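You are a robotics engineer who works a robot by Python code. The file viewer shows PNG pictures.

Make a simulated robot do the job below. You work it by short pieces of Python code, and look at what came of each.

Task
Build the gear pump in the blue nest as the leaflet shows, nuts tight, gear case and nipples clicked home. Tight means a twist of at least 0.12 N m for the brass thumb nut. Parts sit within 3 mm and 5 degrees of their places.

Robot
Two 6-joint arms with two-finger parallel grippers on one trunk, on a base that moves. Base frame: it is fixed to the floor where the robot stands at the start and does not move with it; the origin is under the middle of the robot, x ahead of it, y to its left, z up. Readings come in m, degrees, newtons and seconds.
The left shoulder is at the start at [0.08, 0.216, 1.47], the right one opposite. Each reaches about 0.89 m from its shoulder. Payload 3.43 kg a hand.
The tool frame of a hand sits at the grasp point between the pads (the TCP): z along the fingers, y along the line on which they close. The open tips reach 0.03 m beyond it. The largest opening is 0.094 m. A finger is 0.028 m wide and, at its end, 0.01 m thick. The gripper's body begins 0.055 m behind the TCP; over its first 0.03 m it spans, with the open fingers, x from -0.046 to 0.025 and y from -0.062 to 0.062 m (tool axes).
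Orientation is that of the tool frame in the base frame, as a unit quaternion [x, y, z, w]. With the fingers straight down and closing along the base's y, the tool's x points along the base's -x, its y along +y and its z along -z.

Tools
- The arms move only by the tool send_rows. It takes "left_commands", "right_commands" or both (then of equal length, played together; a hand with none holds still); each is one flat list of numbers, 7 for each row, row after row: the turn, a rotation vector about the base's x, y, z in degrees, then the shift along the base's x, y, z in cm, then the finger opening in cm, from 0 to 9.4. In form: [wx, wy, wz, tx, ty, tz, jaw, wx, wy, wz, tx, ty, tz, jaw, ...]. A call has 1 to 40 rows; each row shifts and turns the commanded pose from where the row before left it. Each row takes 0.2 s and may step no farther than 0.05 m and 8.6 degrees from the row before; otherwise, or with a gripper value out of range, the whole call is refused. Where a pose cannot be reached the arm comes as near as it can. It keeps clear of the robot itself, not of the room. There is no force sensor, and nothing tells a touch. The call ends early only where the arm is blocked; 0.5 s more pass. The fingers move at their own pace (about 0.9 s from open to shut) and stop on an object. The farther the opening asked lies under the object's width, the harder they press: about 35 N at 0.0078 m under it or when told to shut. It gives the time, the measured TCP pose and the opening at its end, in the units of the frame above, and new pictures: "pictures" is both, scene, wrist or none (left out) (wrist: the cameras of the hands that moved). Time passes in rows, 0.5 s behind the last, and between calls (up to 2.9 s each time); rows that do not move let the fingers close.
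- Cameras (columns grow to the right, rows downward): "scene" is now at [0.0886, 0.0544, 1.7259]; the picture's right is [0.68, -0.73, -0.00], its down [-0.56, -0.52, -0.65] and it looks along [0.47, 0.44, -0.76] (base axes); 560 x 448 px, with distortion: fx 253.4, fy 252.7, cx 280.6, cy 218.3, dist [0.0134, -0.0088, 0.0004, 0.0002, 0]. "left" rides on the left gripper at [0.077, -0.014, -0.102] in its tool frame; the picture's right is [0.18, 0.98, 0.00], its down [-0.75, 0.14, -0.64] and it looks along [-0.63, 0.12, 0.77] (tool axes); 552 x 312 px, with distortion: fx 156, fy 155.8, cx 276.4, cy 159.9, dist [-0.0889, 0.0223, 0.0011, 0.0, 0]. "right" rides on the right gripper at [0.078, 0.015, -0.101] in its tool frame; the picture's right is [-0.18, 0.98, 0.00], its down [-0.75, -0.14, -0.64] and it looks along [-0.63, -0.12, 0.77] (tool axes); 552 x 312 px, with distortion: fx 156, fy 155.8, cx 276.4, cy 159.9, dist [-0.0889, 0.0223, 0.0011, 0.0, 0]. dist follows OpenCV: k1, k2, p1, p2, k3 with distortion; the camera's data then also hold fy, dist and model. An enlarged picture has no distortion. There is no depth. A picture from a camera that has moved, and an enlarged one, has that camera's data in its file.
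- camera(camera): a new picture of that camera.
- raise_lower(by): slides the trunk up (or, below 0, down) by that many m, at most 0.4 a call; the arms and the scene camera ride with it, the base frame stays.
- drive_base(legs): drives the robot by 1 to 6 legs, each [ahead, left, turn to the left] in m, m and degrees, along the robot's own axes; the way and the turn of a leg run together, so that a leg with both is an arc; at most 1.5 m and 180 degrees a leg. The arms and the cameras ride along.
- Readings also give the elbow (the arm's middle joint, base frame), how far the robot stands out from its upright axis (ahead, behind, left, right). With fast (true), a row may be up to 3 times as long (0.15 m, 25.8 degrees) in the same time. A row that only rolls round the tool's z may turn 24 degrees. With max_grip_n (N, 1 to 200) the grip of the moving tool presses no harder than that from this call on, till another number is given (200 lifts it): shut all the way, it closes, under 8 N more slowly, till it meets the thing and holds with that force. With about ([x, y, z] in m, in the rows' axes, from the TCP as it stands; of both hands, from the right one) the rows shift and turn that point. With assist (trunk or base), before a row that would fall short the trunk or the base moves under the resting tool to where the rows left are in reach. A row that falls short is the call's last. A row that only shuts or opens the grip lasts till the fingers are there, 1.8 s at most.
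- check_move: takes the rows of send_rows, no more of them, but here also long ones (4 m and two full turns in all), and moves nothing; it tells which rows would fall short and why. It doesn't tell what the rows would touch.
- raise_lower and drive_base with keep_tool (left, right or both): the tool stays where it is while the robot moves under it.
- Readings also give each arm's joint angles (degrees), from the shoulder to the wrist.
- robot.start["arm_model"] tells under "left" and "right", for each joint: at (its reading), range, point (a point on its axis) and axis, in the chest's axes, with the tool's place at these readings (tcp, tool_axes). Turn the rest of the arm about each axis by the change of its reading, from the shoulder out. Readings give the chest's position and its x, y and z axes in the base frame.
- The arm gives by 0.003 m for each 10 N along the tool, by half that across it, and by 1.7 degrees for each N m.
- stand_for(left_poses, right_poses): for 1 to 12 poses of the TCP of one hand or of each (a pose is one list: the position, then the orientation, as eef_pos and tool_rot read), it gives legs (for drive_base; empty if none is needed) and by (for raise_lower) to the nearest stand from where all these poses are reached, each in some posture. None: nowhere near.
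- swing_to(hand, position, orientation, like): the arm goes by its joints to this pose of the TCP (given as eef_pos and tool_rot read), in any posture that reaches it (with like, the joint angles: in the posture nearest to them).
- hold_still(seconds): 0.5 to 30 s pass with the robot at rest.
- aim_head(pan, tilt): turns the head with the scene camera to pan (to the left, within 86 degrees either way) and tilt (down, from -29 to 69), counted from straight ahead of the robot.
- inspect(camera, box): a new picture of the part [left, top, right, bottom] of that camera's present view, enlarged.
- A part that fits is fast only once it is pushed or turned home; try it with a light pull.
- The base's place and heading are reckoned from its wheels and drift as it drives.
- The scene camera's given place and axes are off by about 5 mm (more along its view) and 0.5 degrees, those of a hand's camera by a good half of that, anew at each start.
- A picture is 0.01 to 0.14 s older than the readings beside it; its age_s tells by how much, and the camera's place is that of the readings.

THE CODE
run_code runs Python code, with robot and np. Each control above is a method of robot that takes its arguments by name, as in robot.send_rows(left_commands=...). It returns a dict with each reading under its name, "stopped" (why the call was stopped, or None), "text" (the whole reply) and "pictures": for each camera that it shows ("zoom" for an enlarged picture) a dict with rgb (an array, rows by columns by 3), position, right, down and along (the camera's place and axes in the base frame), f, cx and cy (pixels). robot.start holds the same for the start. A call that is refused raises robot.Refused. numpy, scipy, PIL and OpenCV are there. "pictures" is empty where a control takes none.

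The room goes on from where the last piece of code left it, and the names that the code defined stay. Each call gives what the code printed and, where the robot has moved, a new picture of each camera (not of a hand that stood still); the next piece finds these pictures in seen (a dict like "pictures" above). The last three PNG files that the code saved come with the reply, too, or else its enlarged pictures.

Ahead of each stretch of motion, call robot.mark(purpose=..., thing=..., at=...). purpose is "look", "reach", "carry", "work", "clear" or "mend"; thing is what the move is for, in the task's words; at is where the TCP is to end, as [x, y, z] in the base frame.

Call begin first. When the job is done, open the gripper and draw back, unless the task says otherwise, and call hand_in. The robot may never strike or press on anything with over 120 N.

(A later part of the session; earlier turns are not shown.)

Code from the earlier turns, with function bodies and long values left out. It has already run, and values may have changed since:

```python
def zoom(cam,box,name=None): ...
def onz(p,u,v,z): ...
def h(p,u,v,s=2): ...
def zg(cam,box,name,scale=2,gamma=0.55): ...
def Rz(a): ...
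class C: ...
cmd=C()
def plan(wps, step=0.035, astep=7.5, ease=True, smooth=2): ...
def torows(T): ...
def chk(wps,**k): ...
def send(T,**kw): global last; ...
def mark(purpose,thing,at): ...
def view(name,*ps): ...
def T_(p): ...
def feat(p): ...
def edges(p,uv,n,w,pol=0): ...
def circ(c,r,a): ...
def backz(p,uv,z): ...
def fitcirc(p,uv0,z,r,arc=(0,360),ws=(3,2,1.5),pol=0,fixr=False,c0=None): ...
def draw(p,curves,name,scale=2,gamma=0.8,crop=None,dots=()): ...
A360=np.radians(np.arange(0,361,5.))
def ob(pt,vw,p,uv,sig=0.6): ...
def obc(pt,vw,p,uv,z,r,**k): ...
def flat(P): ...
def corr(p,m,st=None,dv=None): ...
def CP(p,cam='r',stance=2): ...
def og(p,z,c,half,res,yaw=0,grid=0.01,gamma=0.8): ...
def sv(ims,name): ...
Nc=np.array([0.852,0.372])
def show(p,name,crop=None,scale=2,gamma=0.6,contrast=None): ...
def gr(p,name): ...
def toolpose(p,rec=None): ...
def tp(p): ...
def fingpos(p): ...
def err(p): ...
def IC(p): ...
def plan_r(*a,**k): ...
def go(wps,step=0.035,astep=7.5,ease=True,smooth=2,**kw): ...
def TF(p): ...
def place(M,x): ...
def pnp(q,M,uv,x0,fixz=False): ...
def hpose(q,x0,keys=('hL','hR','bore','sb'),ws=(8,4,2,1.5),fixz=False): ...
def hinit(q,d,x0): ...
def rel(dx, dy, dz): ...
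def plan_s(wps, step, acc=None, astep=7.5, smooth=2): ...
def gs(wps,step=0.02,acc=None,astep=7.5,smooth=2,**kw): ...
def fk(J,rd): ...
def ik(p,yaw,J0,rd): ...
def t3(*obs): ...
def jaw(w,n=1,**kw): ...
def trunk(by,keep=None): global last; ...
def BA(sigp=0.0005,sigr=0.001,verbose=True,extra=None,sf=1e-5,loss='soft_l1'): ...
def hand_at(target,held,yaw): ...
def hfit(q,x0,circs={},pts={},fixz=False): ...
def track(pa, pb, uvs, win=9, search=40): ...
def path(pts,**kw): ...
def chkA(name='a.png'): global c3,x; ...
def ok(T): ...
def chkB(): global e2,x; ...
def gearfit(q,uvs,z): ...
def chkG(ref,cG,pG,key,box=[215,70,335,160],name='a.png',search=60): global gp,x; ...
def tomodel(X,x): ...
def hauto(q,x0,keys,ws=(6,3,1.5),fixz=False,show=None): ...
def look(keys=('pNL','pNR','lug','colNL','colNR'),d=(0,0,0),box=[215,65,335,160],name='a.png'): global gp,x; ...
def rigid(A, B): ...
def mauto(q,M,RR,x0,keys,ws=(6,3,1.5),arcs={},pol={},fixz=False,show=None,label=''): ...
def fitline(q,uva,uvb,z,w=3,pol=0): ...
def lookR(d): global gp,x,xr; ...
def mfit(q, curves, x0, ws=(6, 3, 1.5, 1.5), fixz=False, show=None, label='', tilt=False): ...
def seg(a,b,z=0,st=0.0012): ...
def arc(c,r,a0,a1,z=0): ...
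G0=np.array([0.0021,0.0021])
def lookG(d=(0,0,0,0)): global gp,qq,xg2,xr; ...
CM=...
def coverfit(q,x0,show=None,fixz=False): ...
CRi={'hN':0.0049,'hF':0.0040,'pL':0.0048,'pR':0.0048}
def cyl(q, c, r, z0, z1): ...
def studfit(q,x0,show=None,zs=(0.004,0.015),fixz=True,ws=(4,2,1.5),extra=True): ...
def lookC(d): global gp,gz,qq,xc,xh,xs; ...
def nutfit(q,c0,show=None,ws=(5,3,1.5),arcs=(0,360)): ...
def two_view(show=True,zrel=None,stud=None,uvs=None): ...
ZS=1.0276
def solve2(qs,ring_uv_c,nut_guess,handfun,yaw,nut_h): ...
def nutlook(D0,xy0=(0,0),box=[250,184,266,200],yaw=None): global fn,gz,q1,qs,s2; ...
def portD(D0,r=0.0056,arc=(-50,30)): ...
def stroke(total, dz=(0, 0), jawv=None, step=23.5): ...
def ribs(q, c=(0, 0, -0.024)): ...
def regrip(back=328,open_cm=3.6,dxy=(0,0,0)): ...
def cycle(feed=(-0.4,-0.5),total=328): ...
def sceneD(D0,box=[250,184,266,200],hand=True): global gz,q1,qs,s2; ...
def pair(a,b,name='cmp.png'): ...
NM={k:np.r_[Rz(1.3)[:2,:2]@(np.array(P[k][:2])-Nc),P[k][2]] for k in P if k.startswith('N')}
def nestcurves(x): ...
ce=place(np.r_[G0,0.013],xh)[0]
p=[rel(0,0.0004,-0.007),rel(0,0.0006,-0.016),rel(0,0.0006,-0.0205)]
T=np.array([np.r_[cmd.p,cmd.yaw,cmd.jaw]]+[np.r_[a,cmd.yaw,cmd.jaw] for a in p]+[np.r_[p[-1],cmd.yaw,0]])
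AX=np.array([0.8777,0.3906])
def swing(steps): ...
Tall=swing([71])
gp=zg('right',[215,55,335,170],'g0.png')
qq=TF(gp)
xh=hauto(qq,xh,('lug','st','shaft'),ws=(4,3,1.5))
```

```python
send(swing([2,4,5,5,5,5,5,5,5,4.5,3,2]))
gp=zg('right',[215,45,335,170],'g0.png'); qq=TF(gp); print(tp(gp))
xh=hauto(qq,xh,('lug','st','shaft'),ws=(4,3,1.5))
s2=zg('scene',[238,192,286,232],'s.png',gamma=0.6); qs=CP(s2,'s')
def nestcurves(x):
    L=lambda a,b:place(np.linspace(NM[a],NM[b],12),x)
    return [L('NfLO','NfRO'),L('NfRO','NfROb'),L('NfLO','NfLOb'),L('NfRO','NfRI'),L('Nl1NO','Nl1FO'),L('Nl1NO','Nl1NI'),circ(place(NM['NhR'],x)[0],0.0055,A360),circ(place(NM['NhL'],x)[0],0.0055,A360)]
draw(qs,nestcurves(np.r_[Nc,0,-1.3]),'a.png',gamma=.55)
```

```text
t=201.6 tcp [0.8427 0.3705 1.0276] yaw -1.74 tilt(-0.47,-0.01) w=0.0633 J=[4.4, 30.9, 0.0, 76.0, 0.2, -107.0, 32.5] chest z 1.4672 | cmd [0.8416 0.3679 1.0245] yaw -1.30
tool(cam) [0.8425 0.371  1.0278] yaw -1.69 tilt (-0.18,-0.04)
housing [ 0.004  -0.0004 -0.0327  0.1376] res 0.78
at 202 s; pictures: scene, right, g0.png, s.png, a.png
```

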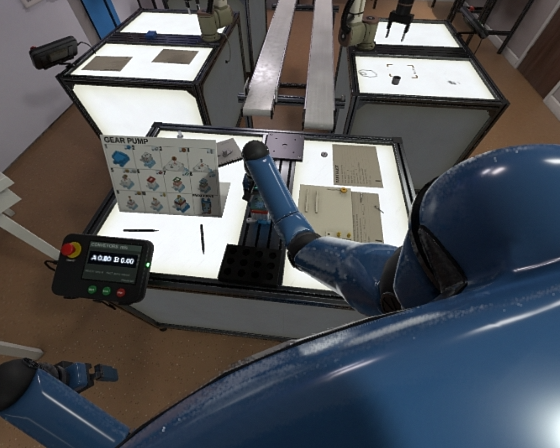

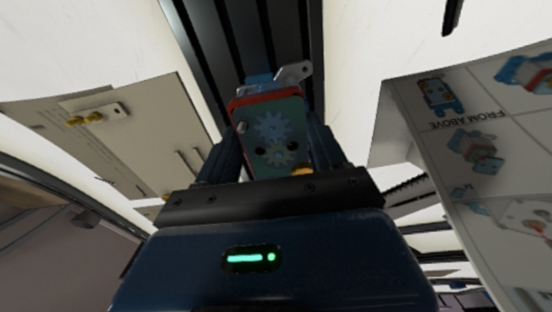

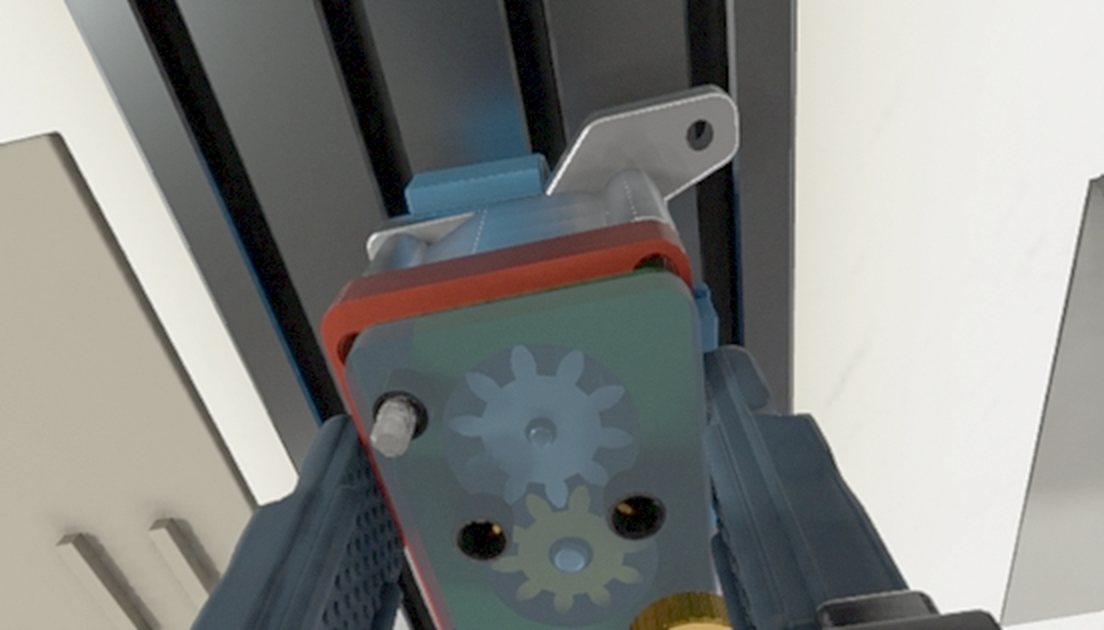

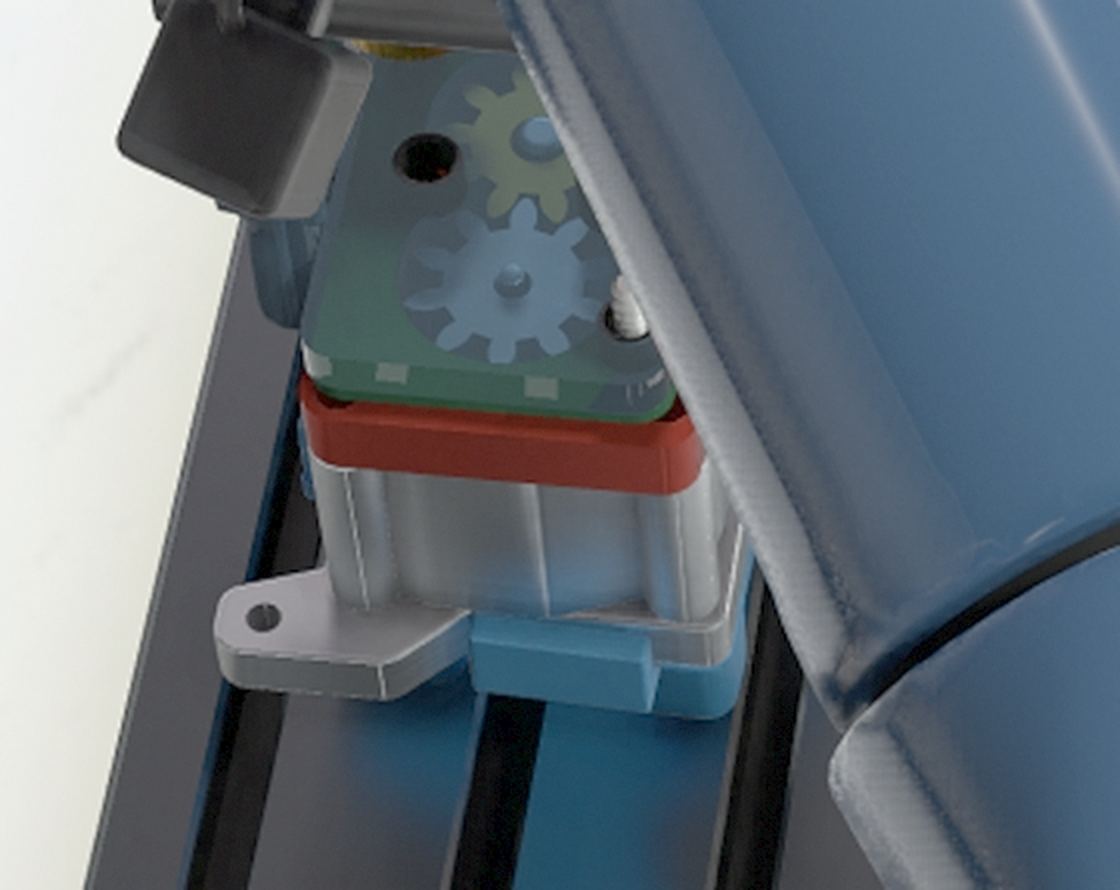

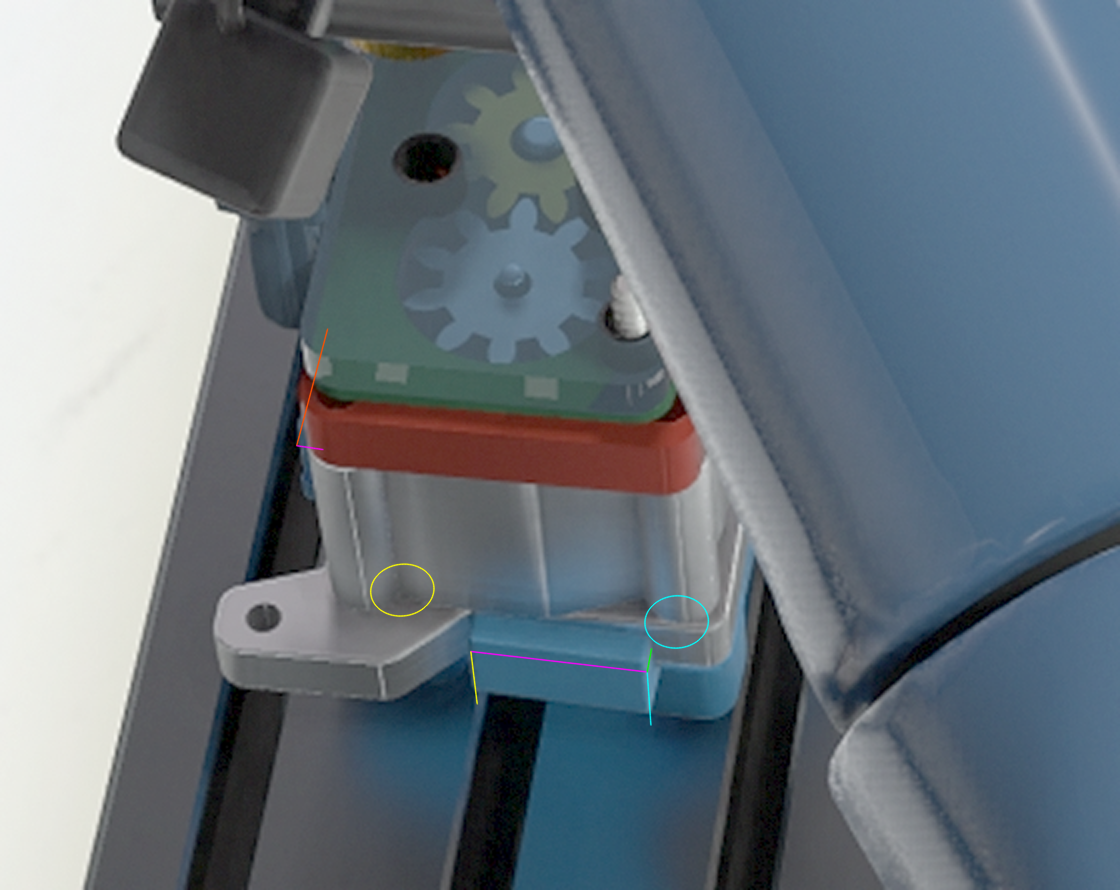

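```python
mark('clear','gear pump',[cmd.p[0],cmd.p[1],1.068])
jaw(8.4)
gp=zoom('right',[215,45,335,170]); qq=TF(gp); print(tp(gp))
xh=hauto(qq,xh,('lug','st','shaft'),ws=(4,3,1.5))
n2=np.array([1.0202,0.0435,0.9042])
T=plan_s([(cmd.p[0],cmd.p[1],1.068,None,8.4),(0.875,0.31,1.074,15,7.0),(n2[0]-0.001,n2[1]-0.002,1.078,100,4.2)],0.03,0.3)
print(len(T),ok(T)); print(np.round(T,4))
```

```text
t=202.6 tcp [0.8432 0.3718 1.0281] yaw -1.27 tilt(-0.09,0.14) w=0.0841 J=[4.4, 31.0, 0.0, 75.9, 0.2, -107.1, 32.0] chest z 1.4673 | cmd [0.8416 0.3679 1.0245] yaw -1.30
tool(cam) [0.8419 0.3708 1.0293] yaw -1.25 tilt (-0.15,0.04)
housing [ 0.0038 -0.0008 -0.0336 -0.0989] res 0.69
19 True
[[  0.8416   0.3679   1.0245  -1.3      8.4   ]
 [  0.8416   0.3679   1.033   -1.3      8.4   ]
 [  0.8417   0.3678   1.0501  -1.2736   8.4   ]
 [  0.8488   0.3555   1.0688   2.1953   8.1   ]
 [  0.8629   0.331    1.0718   9.0973   7.51  ]
 [  0.8765   0.3068   1.0736  16.1907   7.04  ]
 [  0.8891   0.2838   1.0744  23.2931   6.73  ]
 [  0.9011   0.2614   1.0747  30.3956   6.49  ]
 [  0.9132   0.2389   1.0751  37.4981   6.26  ]
 [  0.9252   0.2165   1.0754  44.6006   6.02  ]
 [  0.9373   0.1941   1.0757  51.7031   5.79  ]
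 [  0.9493   0.1716   1.0761  58.8056   5.56  ]
 [  0.9614   0.1492   1.0764  65.9081   5.32  ]
 [  0.9734   0.1268   1.0767  73.0106   5.09  ]
 [  0.9855   0.1043   1.0771  80.113    4.86  ]
 [  0.9975   0.0819   1.0774  87.2155   4.62  ]
 [  1.0084   0.0617   1.0777  93.6078   4.41  ]
 [  1.0156   0.0482   1.0779  97.8693   4.27  ]
 [  1.0192   0.0415   1.078  100.       4.2   ]]
at 203 s; pictures: scene, right, 449_zoom.png
```

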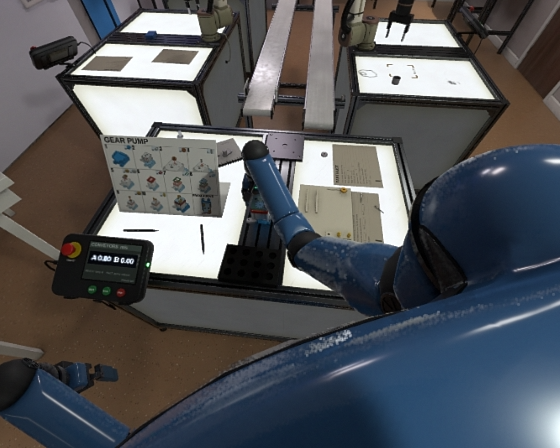

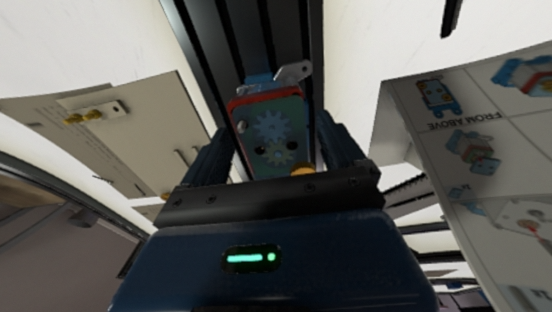

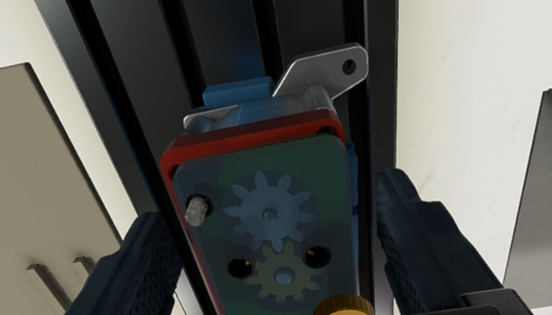

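```python
T=plan_s([(cmd.p[0],cmd.p[1],1.075,None,8.4),(0.862,0.31,1.076,15,7.0),(n2[0]-0.001,n2[1]-0.002,1.078,100,4.2)],0.03,0.3,smooth=1)
print(len(T),ok(T)); print(np.round(T[:7],4))
if ok(T):
    mark('reach','second brass thumb nut',[n2[0],n2[1],0.926])
    send(T)
    sA=zg('scene',[248,188,278,216],'s.png',gamma=0.6); qA=CP(sA,'s')
    trunk(-0.135)
    gz=zg('right',[245,95,305,150],'g1.png'); q1=TF(gz); print(tp(gz))
```

```text
19 True
[[ 0.8416  0.3679  1.0245 -1.3     8.4   ]
 [ 0.8416  0.3679  1.0331 -1.3     8.4   ]
 [ 0.8416  0.3679  1.0504 -1.3     8.4   ]
 [ 0.844   0.3611  1.0736  0.6084  8.24  ]
 [ 0.853   0.3356  1.0756  7.7984  7.62  ]
 [ 0.8626  0.3104  1.076  15.0016  7.05  ]
 [ 0.8753  0.2872  1.0762 22.2049  6.76  ]]
t=207.1 tcp [1.0207 0.0422 1.0803] yaw 99.92 tilt(-0.18,-0.14) w=0.0422 J=[40.0, 54.9, 0.0, 40.8, -0.1, -95.9, -104.9] chest z 1.4678 | cmd [1.0192 0.0415 1.078 ] yaw 100.00
t=209.3 tcp [1.0201 0.0423 0.9465] yaw 99.92 tilt(-0.18,-0.14) w=0.0422 J=[39.9, 55.1, 0.0, 40.3, -0.1, -95.6, -104.9] chest z 1.3350 | cmd [1.0192 0.0415 0.9452] yaw 100.00
tool(cam) [1.0195 0.0421 0.9463] yaw 100.07 tilt (-0.18,-0.06)
at 209 s; pictures: scene, right, left, s.png, g1.png
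```

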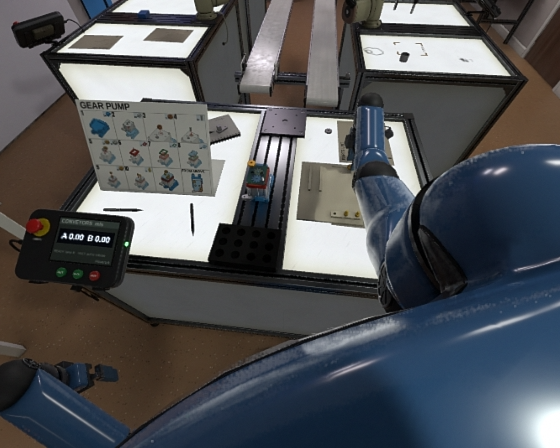

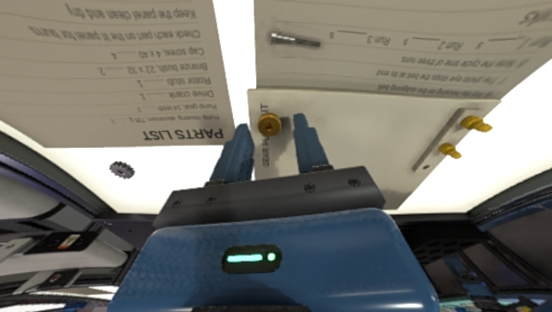

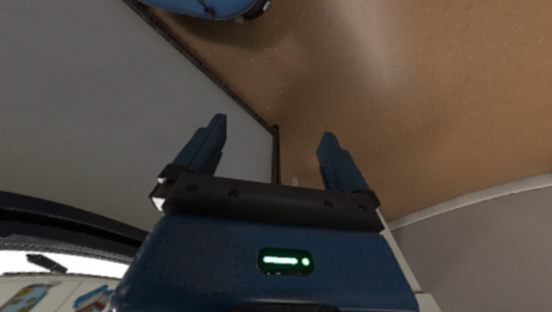

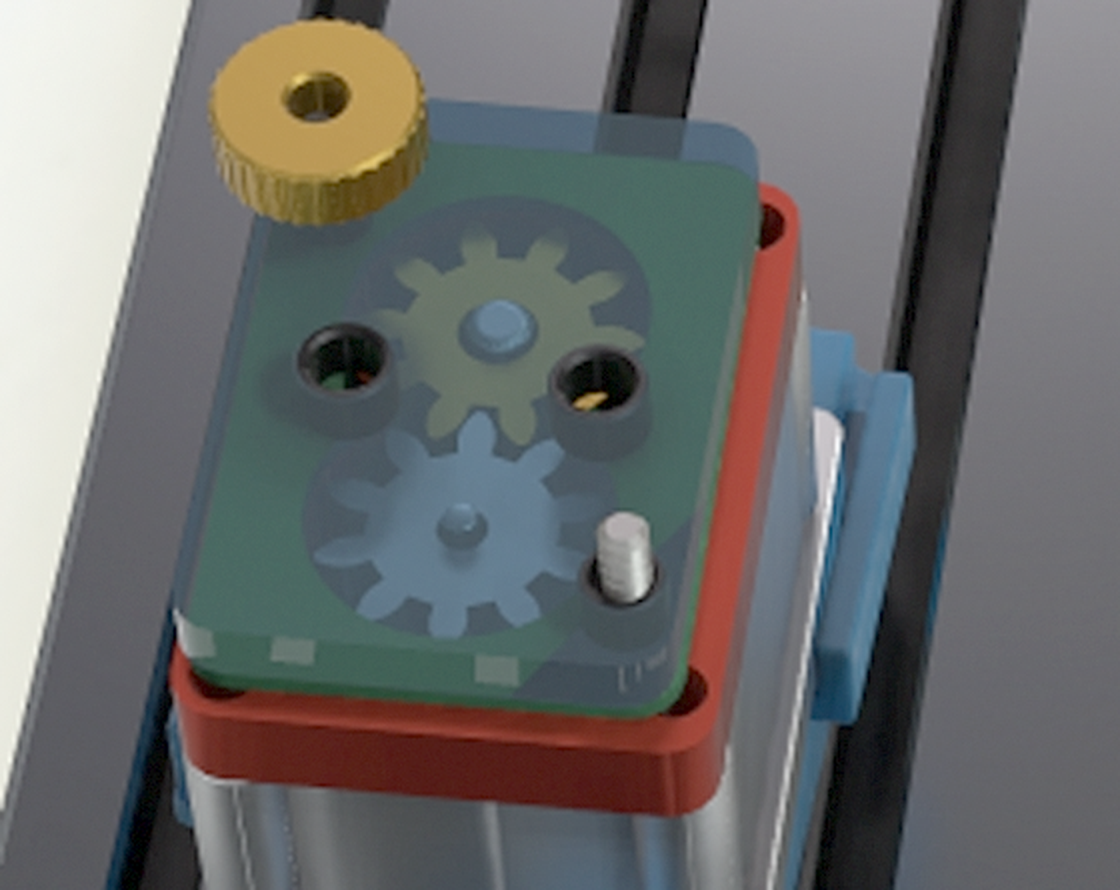

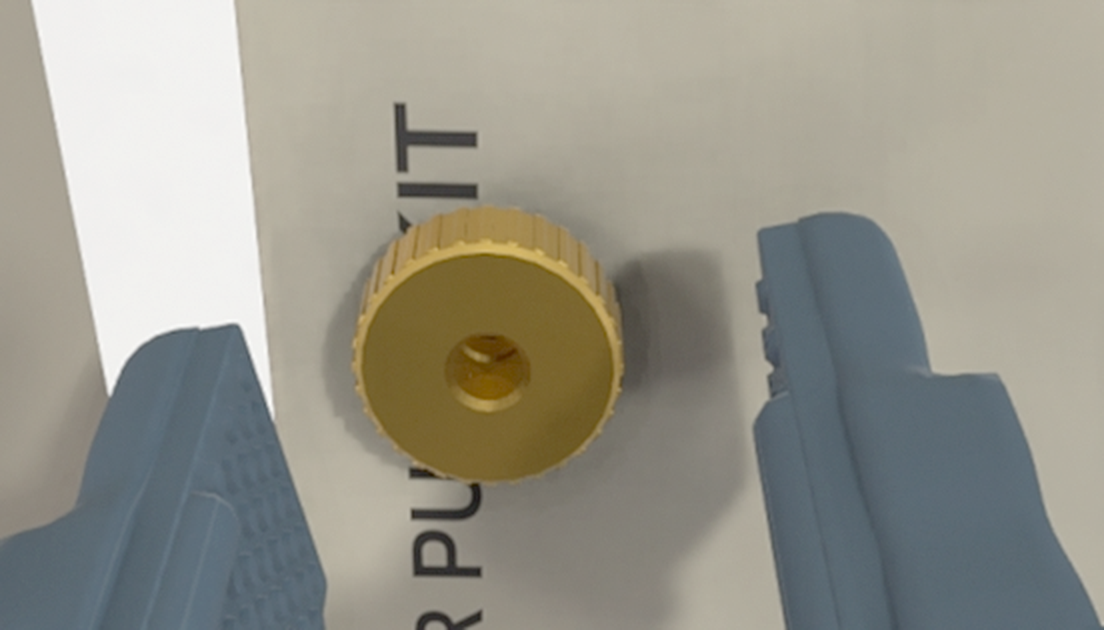

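```python
zt=0.9042-0.9464
a,c2=nutfit(q1,onz(*h(q1,488,371),zt),show='a.png')
fsN=fitcirc(qA,(623,526),ZS,0.002,ws=(2,1.5),fixr=True); print('stud N',fsN['c'])
pLT=fitcirc(qA,(343,360),1.018,0.0056,ws=(2,1.5),pol=1); pRT=fitcirc(qA,(597,383),1.018,0.0056,ws=(2,1.5),pol=1); print(pLT['c'],pLT['r'],pRT['c'],pRT['r'])
sFc=(pLT['c']+pRT['c'])-fsN['c']; 
fnF=fitcirc(qA,(317,96),ZS+0.0046,0.004,ws=(2,1.5)); print('nut F',fnF['c'],'stud F expected',sFc)
d=sFc[:2]-qA['position'][:2]; L=np.linalg.norm(d); d/=L; print('D of nut F',4.6+1000*((fnF['c']-sFc)[:2]@d)*(qA['position'][2]-ZS)/L)
```

```text
nut hole [  1.3836  -4.2566 -42.2   ] r 3.79 rim [  1.0111  -4.1701 -42.2   ] r 11.81 res 0.05 by scale [  0.9413  -4.1503 -42.0656]
stud N [0.821  0.3504 1.0276]
[0.8507 0.3875 1.018 ] 0.0052460082392193075 [0.8492 0.3577 1.018 ] 0.0053665098275197725
nut F [0.8783 0.3932 1.0322] stud F expected [0.8789 0.3949 1.0084]
D of nut F 3.480308517752445
at 209 s; pictures: a.png
```

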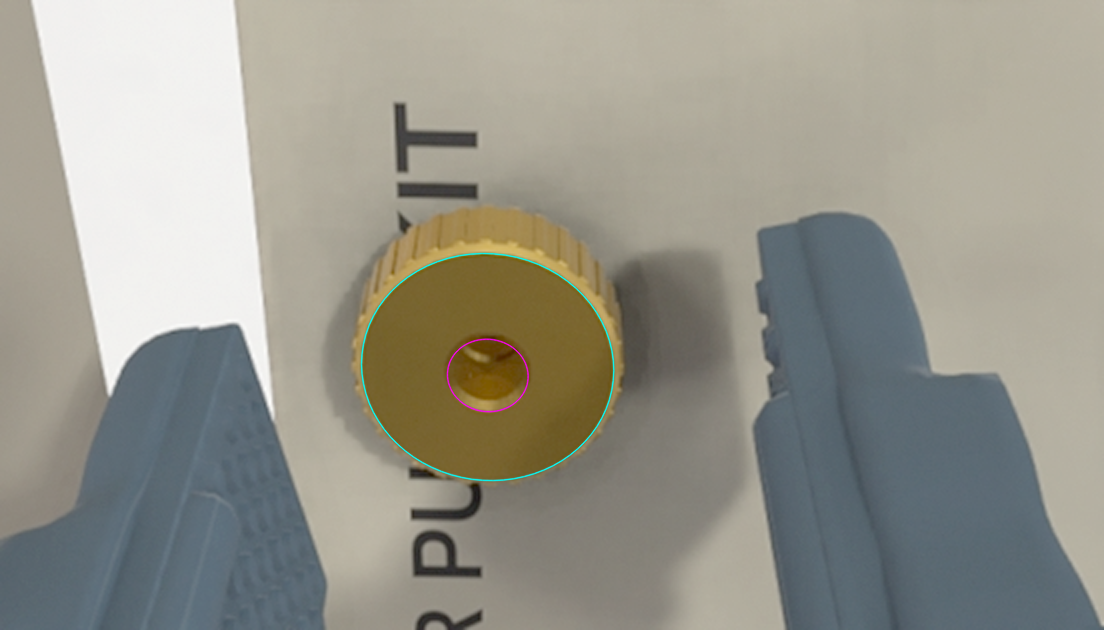

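```python
pp=[(0.5,-2.2,-5),(1,-4.2,-12),(1,-4.2,-18),(1,-4.2,-20.2)]
T=np.array([np.r_[cmd.p,cmd.yaw,cmd.jaw]]+[np.r_[rel(*(np.array(a)/1000)),cmd.yaw,cmd.jaw] for a in pp]); print(ok(T))
if ok(T):
    send(T)
    gz=zg('right',[250,112,295,155],'g1.png'); q1=TF(gz); print(tp(gz))
    a,c2=nutfit(q1,[0,0,-0.0225],show='a.png')
```

```text
True
t=210.5 tcp [1.0226 0.0439 0.9254] yaw 99.92 tilt(-0.18,-0.14) w=0.0422 J=[39.8, 56.7, 0.0, 33.3, -0.1, -90.1, -104.8] chest z 1.3350 | cmd [1.0232 0.0432 0.925 ] yaw 100.00
tool(cam) [1.0226 0.0434 0.9245] yaw 99.95 tilt (-0.15,-0.04)
nut hole [ -0.1046  -0.0736 -22.5   ] r 4.02 rim [  0.0158  -0.0694 -22.5   ] r 11.70 res 0.43 by scale [  0.6656  -0.2201 -23.5959]
at 210 s; pictures: scene, right, g1.png, a.png
```

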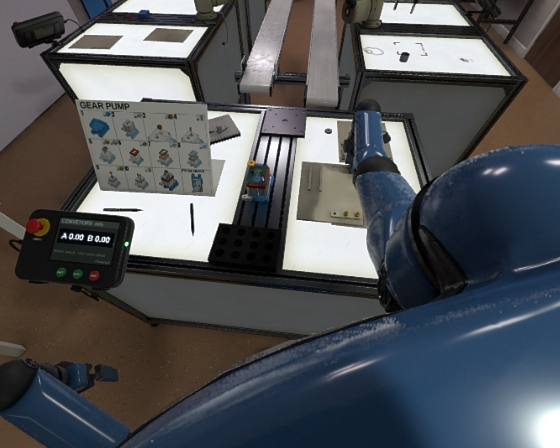

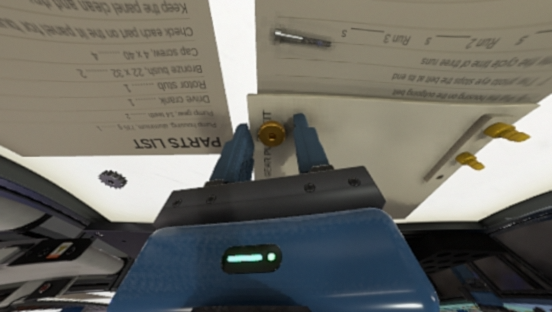

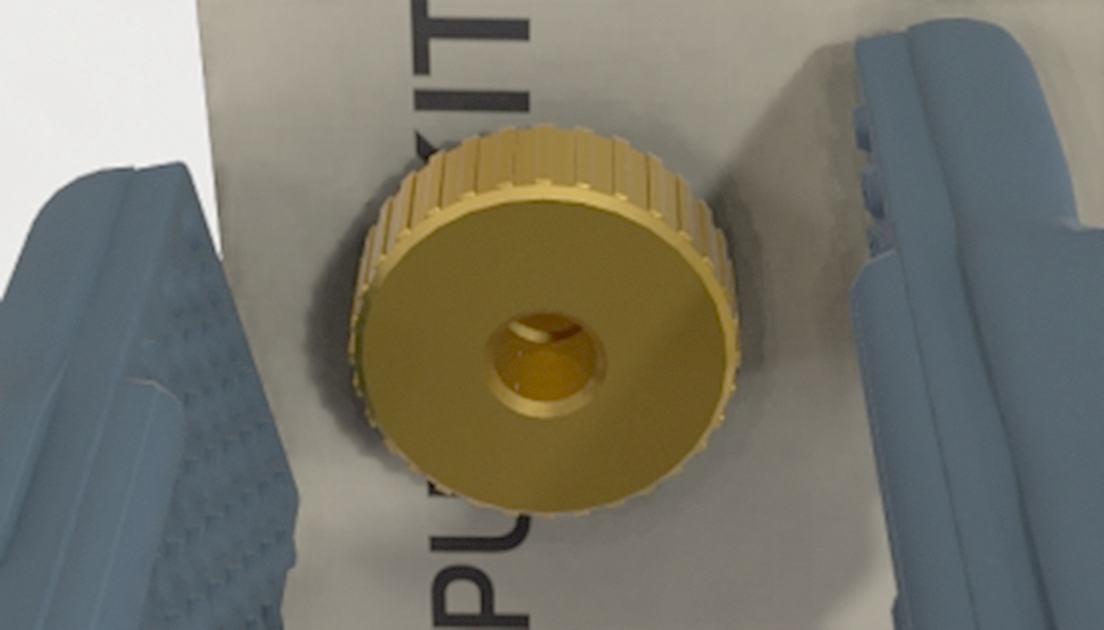

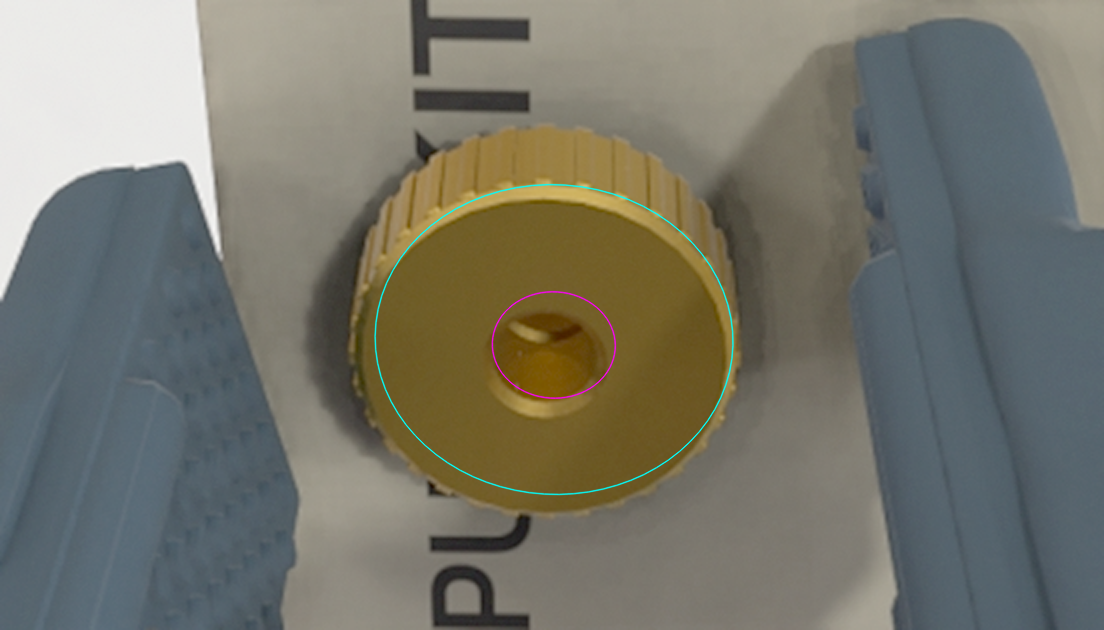

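```python
for zt in(-0.0205,-0.0215):
    a,c2=nutfit(q1,onz(*h(q1,545,363),zt),show='a.png',ws=(3,2,1.5))
```

```text
nut hole [  0.1699  -0.7323 -20.5   ] r 3.87 rim [ -0.0698  -0.6303 -20.5   ] r 11.75 res 0.09 by scale [  0.2473  -0.7062 -21.0269]
nut hole [  0.7718  -0.8772 -21.5   ] r 3.90 rim [  0.532   -0.7745 -21.5   ] r 11.84 res 0.10 by scale [  0.2486  -0.7066 -21.029 ]
at 210 s; pictures: a.png
```

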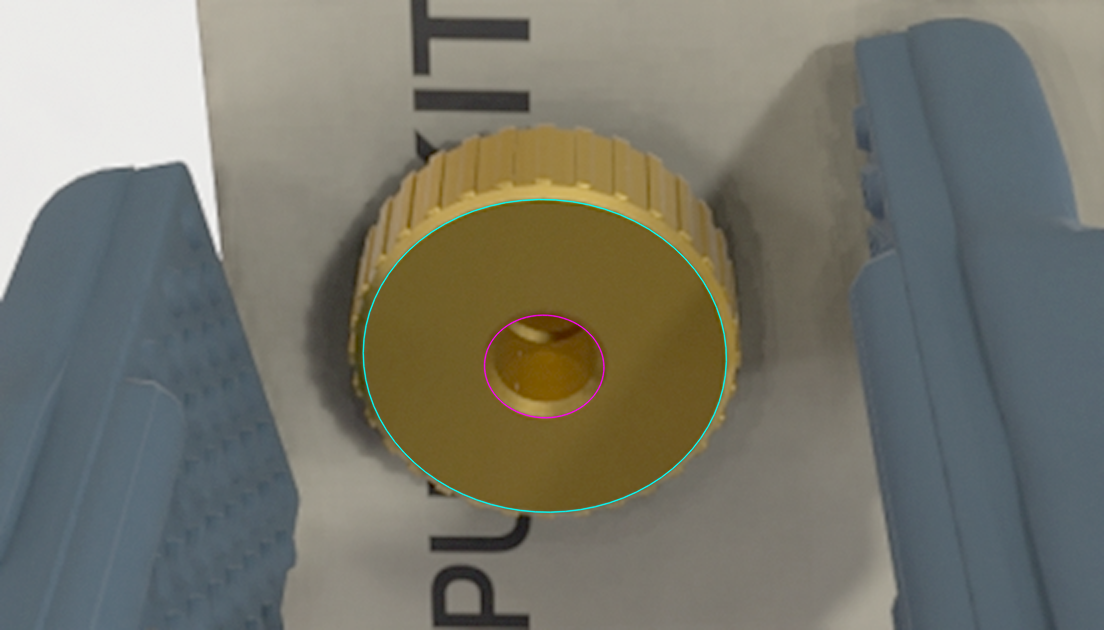

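```python
jaw(0,max_grip_n=14)
SNt=fsN['c'].copy()
mark('carry','second brass thumb nut',[SNt[0],SNt[1],1.057])
trunk(0.168)
gz=zg('right',[250,112,295,155],'g1.png'); q1=TF(gz); print(tp(gz))
a,c2=nutfit(q1,[0.0002,0,-0.021],show='a.png',ws=(3,2,1.5))
tg=SNt[:2]-np.array([0.0012,0.0015])
T=plan_s([(0.93,0.20,1.085,145,None),(tg[0],tg[1],1.076,194,None),(tg[0],tg[1],1.069,194,None)],0.028,0.25,astep=8)
print(len(T),ok(T)); print(np.round(T,4))
```

```text
t=212.1 tcp [1.0226 0.044  0.9251] yaw 99.92 tilt(-0.18,-0.14) w=0.0238 J=[39.8, 56.9, 0.0, 33.0, -0.2, -90.0, -104.7] chest z 1.3350 | cmd [1.0232 0.0432 0.925 ] yaw 100.00
t=214.8 tcp [1.0222 0.0447 1.0929] yaw 99.92 tilt(-0.27,-0.21) w=0.0238 J=[39.8, 56.9, 0.0, 33.2, -0.2, -90.3, -104.7] chest z 1.5022 | cmd [1.0232 0.0432 1.0922] yaw 100.00
tool(cam) [1.0237 0.0447 1.093 ] yaw 99.95 tilt (-0.18,-0.13)
nut hole [  0.6644  -0.2128 -21.    ] r 3.91 rim [  0.6176  -0.0775 -21.    ] r 11.95 res 0.30 by scale [ -0.3487   0.1449 -19.4023]
18 True
[[  1.0232   0.0432   1.0922 100.       0.    ]
 [  1.0198   0.0489   1.0919 101.6457   0.    ]
 [  1.0129   0.0604   1.0914 104.9371   0.    ]
 [  1.0027   0.0776   1.0906 109.8742   0.    ]
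 [  0.9891   0.1006   1.0896 116.4569   0.    ]
 [  0.9755   0.1235   1.0885 123.0397   0.    ]
 [  0.9618   0.1464   1.0875 129.6225   0.    ]
 [  0.9482   0.1694   1.0864 136.2052   0.    ]
 [  0.9343   0.1921   1.0853 142.8581   0.    ]
 [  0.9193   0.2142   1.0841 149.72     0.    ]
 [  0.9036   0.2357   1.0828 156.752    0.    ]
 [  0.8877   0.2571   1.0815 163.8065   0.    ]
 [  0.8718   0.2786   1.0803 170.8609   0.    ]
 [  0.856    0.3      1.079  177.9153   0.    ]
 [  0.8401   0.3214   1.0777 184.9697   0.    ]
 [  0.8282   0.3375   1.0767 190.2605   0.    ]
 [  0.8204   0.348    1.0754 193.7313   0.    ]
 [  0.8198   0.3489   1.069  194.       0.    ]]
at 215 s; pictures: scene, right, left, g1.png, a.png
```

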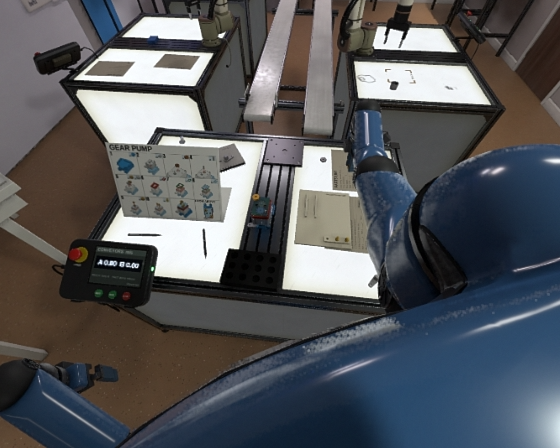

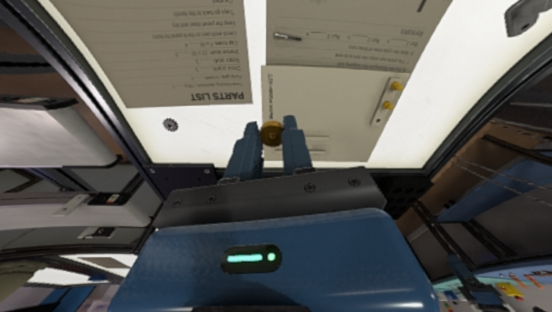

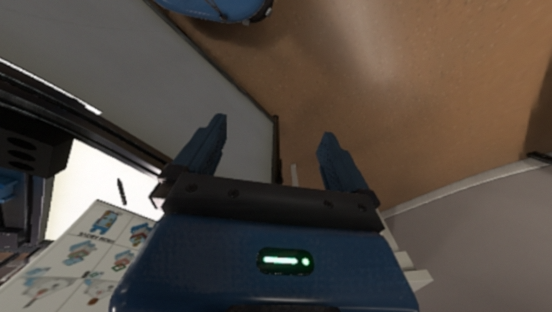

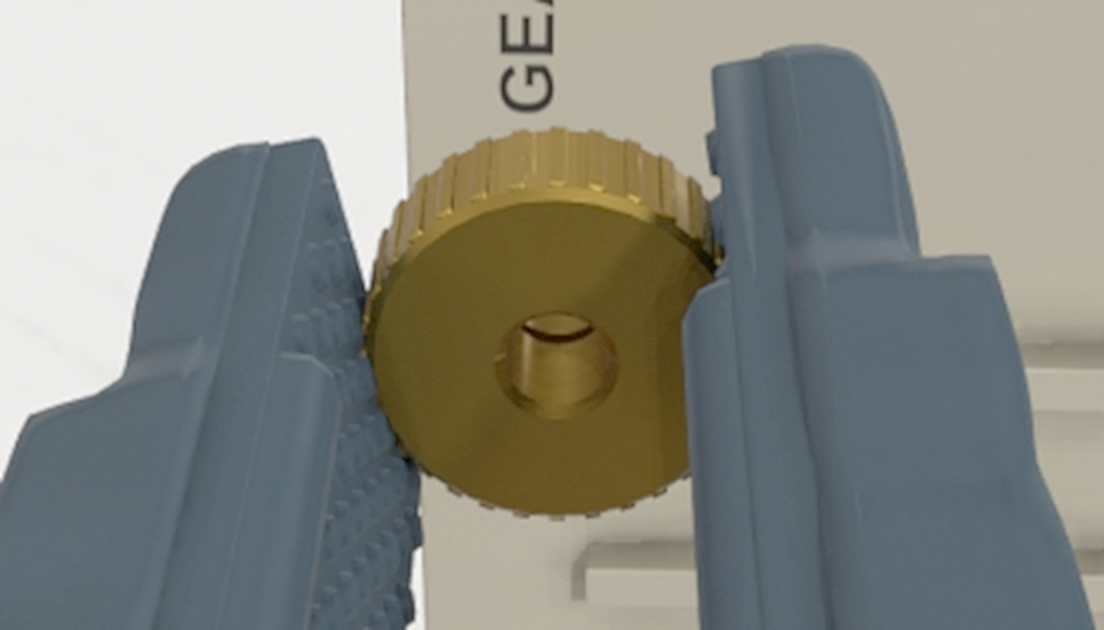

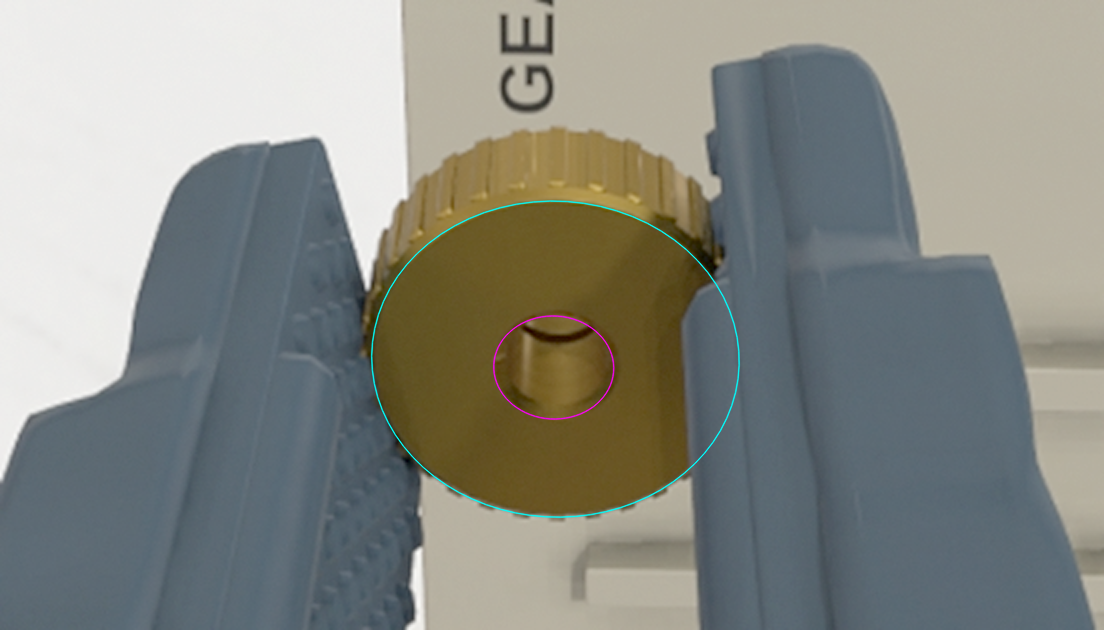

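```python
send(T)
gz=zg('right',[235,75,315,155],'g1.png'); q1=TF(gz); print(tp(gz))
s2=zg('scene',[250,194,280,222],'s.png',gamma=0.6); qs=CP(s2,'s')
```

```text
t=218.5 tcp [0.821  0.3504 1.0686] yaw -166.42 tilt(0.00,0.00) w=0.0238 J=[4.9, 26.2, 0.0, 85.2, -0.1, -111.4, -163.6] chest z 1.5022 | cmd [0.8198 0.3489 1.069 ] yaw 194.00
tool(cam) [0.8207 0.3496 1.0695] yaw -166.29 tilt (-0.07,-0.14)
at 219 s; pictures: scene, right, g1.png, s.png
```

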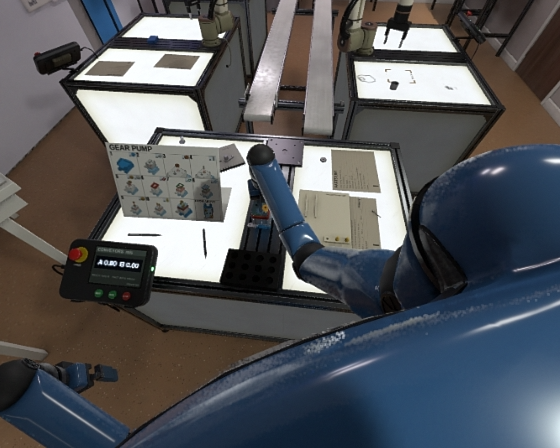

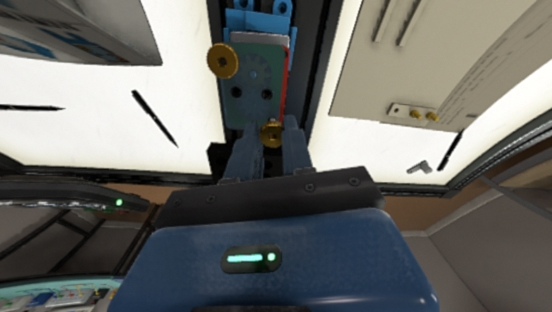

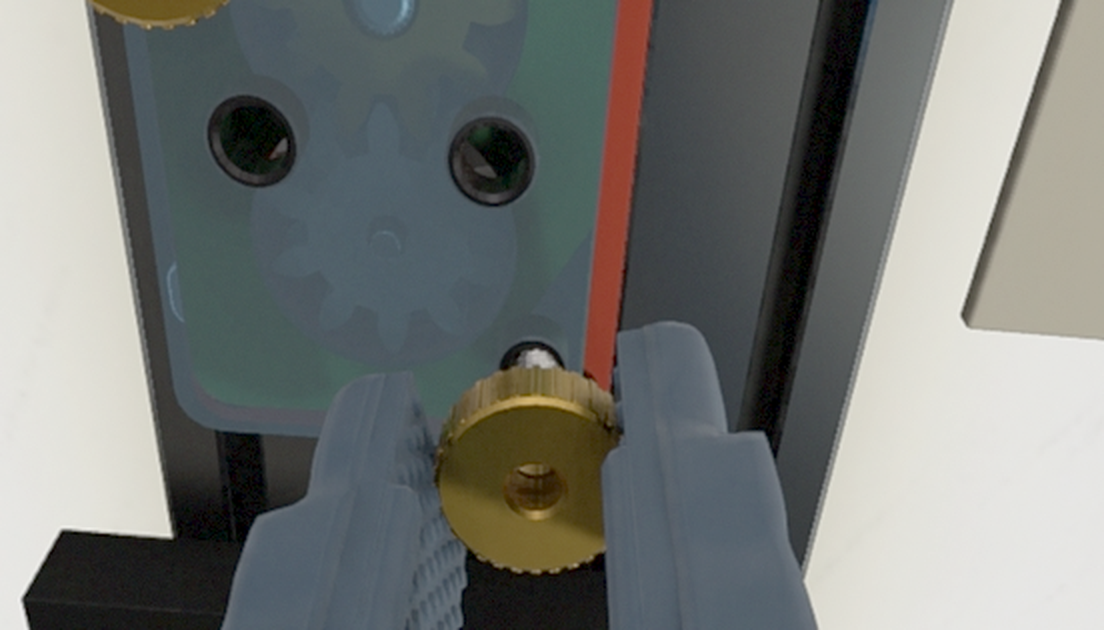

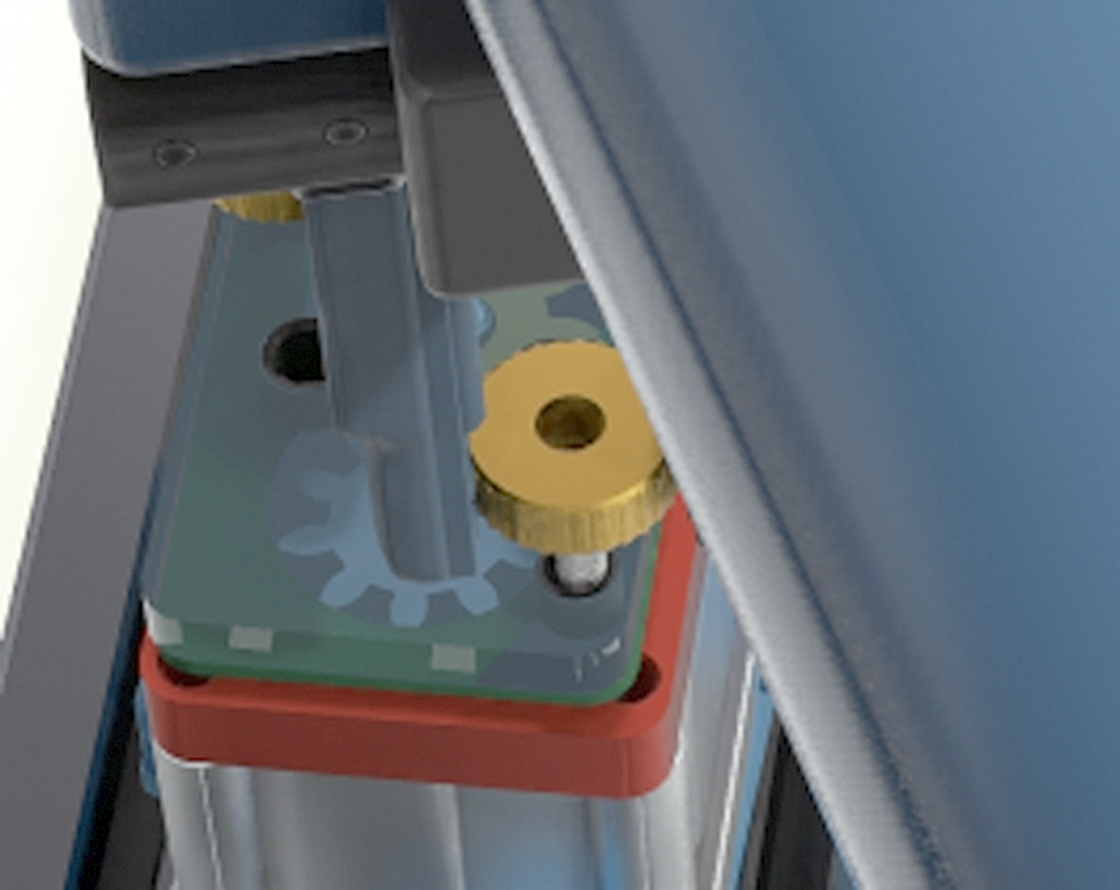

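```python
def coverlook(q,x0,keys=('pL','pR','hN'),arcs=None,show='a.png',ws=(5,3,1.5)):
    RRc={'pL':0.0055,'pR':0.0055,'hN':0.0048,'hF':0.0048}
    arcs={} if arcs is None else arcs
    return mauto(q,CM,RRc,x0,keys,ws=ws,pol={k:1 for k in CM},arcs=arcs,show=show,label='cover')
cy=-1.5-193.6
x0=np.r_[-(Rz(cy)@CM['hN'])[:2],-0.0512,cy]
xcv=coverlook(q1,x0,arcs={'hN':(-60,50)})
rg=place(CM['hN'],xcv)[0]; print('sleeve',rg*1000)
g3=zg('right',[262,108,286,132],'g2.png'); q3=TF(g3)
f=fitcirc(q3,None,rg[2],0.0048,c0=rg,ws=(4,3,1.5),fixr=True,arc=(115,225),pol=1); print('sleeve',f['c']*1000,f['res'])
f2=fitcirc(q3,None,rg[2],0.003,c0=rg+[0,0.0004,0],ws=(4,3,1.5),fixr=True,arc=(100,240),pol=-1); print('stud',f2['c']*1000,f2['res'])
draw(q3,[circ(f['c'],0.0048,A360),circ(f2['c'],0.003,A360)],'a.png',gamma=.55)
a,c2=nutfit(TF(zoom('right',[250,112,295,155])),[0.0005,0,-0.021],ws=(3,2,1.5))
rN=fitcirc(qs,(580,570),1.018,0.004,ws=(2,1.5),fixr=True,arc=(100,280),pol=1)['c']
rA=fitcirc(qA,(622,575),1.018,0.004,ws=(2,1.5),fixr=True,arc=(100,280),pol=1)['c']; sT=rN+fsN['c']-rA; print(rN,rA,sT)
for D in(19.5,20.5,21.5):
    fn=fitcirc(qs,(570,421),ZS+D/1000,0.004,ws=(2,1.5),pol=1); print('scene D',D,Rz(-193.6)@(sT-fn['c'])*1000)
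```

```text
cover [  -0.0341   -0.0142   -0.05   -195.5626] res 0.37
sleeve [ -1.2783  -0.6022 -49.9713]
sleeve [ -1.1867  -0.5223 -49.9713] 0.07021325554824318
stud [ -1.4261   0.1113 -49.9713] 0.1908204050408901
nut hole [  0.5794  -0.0306 -21.    ] r 4.06 rim [  0.6428  -0.1323 -21.    ] r 11.96 res 0.30 by scale [ -0.3483   0.0965 -19.3618]
[0.8204 0.3508 1.018 ] [0.8205 0.3508 1.018 ] [0.8209 0.3504 1.0276]
scene D 19.5 [ -0.6316  -0.0379 -19.5   ]
scene D 20.5 [ -1.3949   0.0002 -20.5   ]
scene D 21.5 [ -2.1601   0.0394 -21.5   ]
at 219 s; pictures: g2.png, a.png
```

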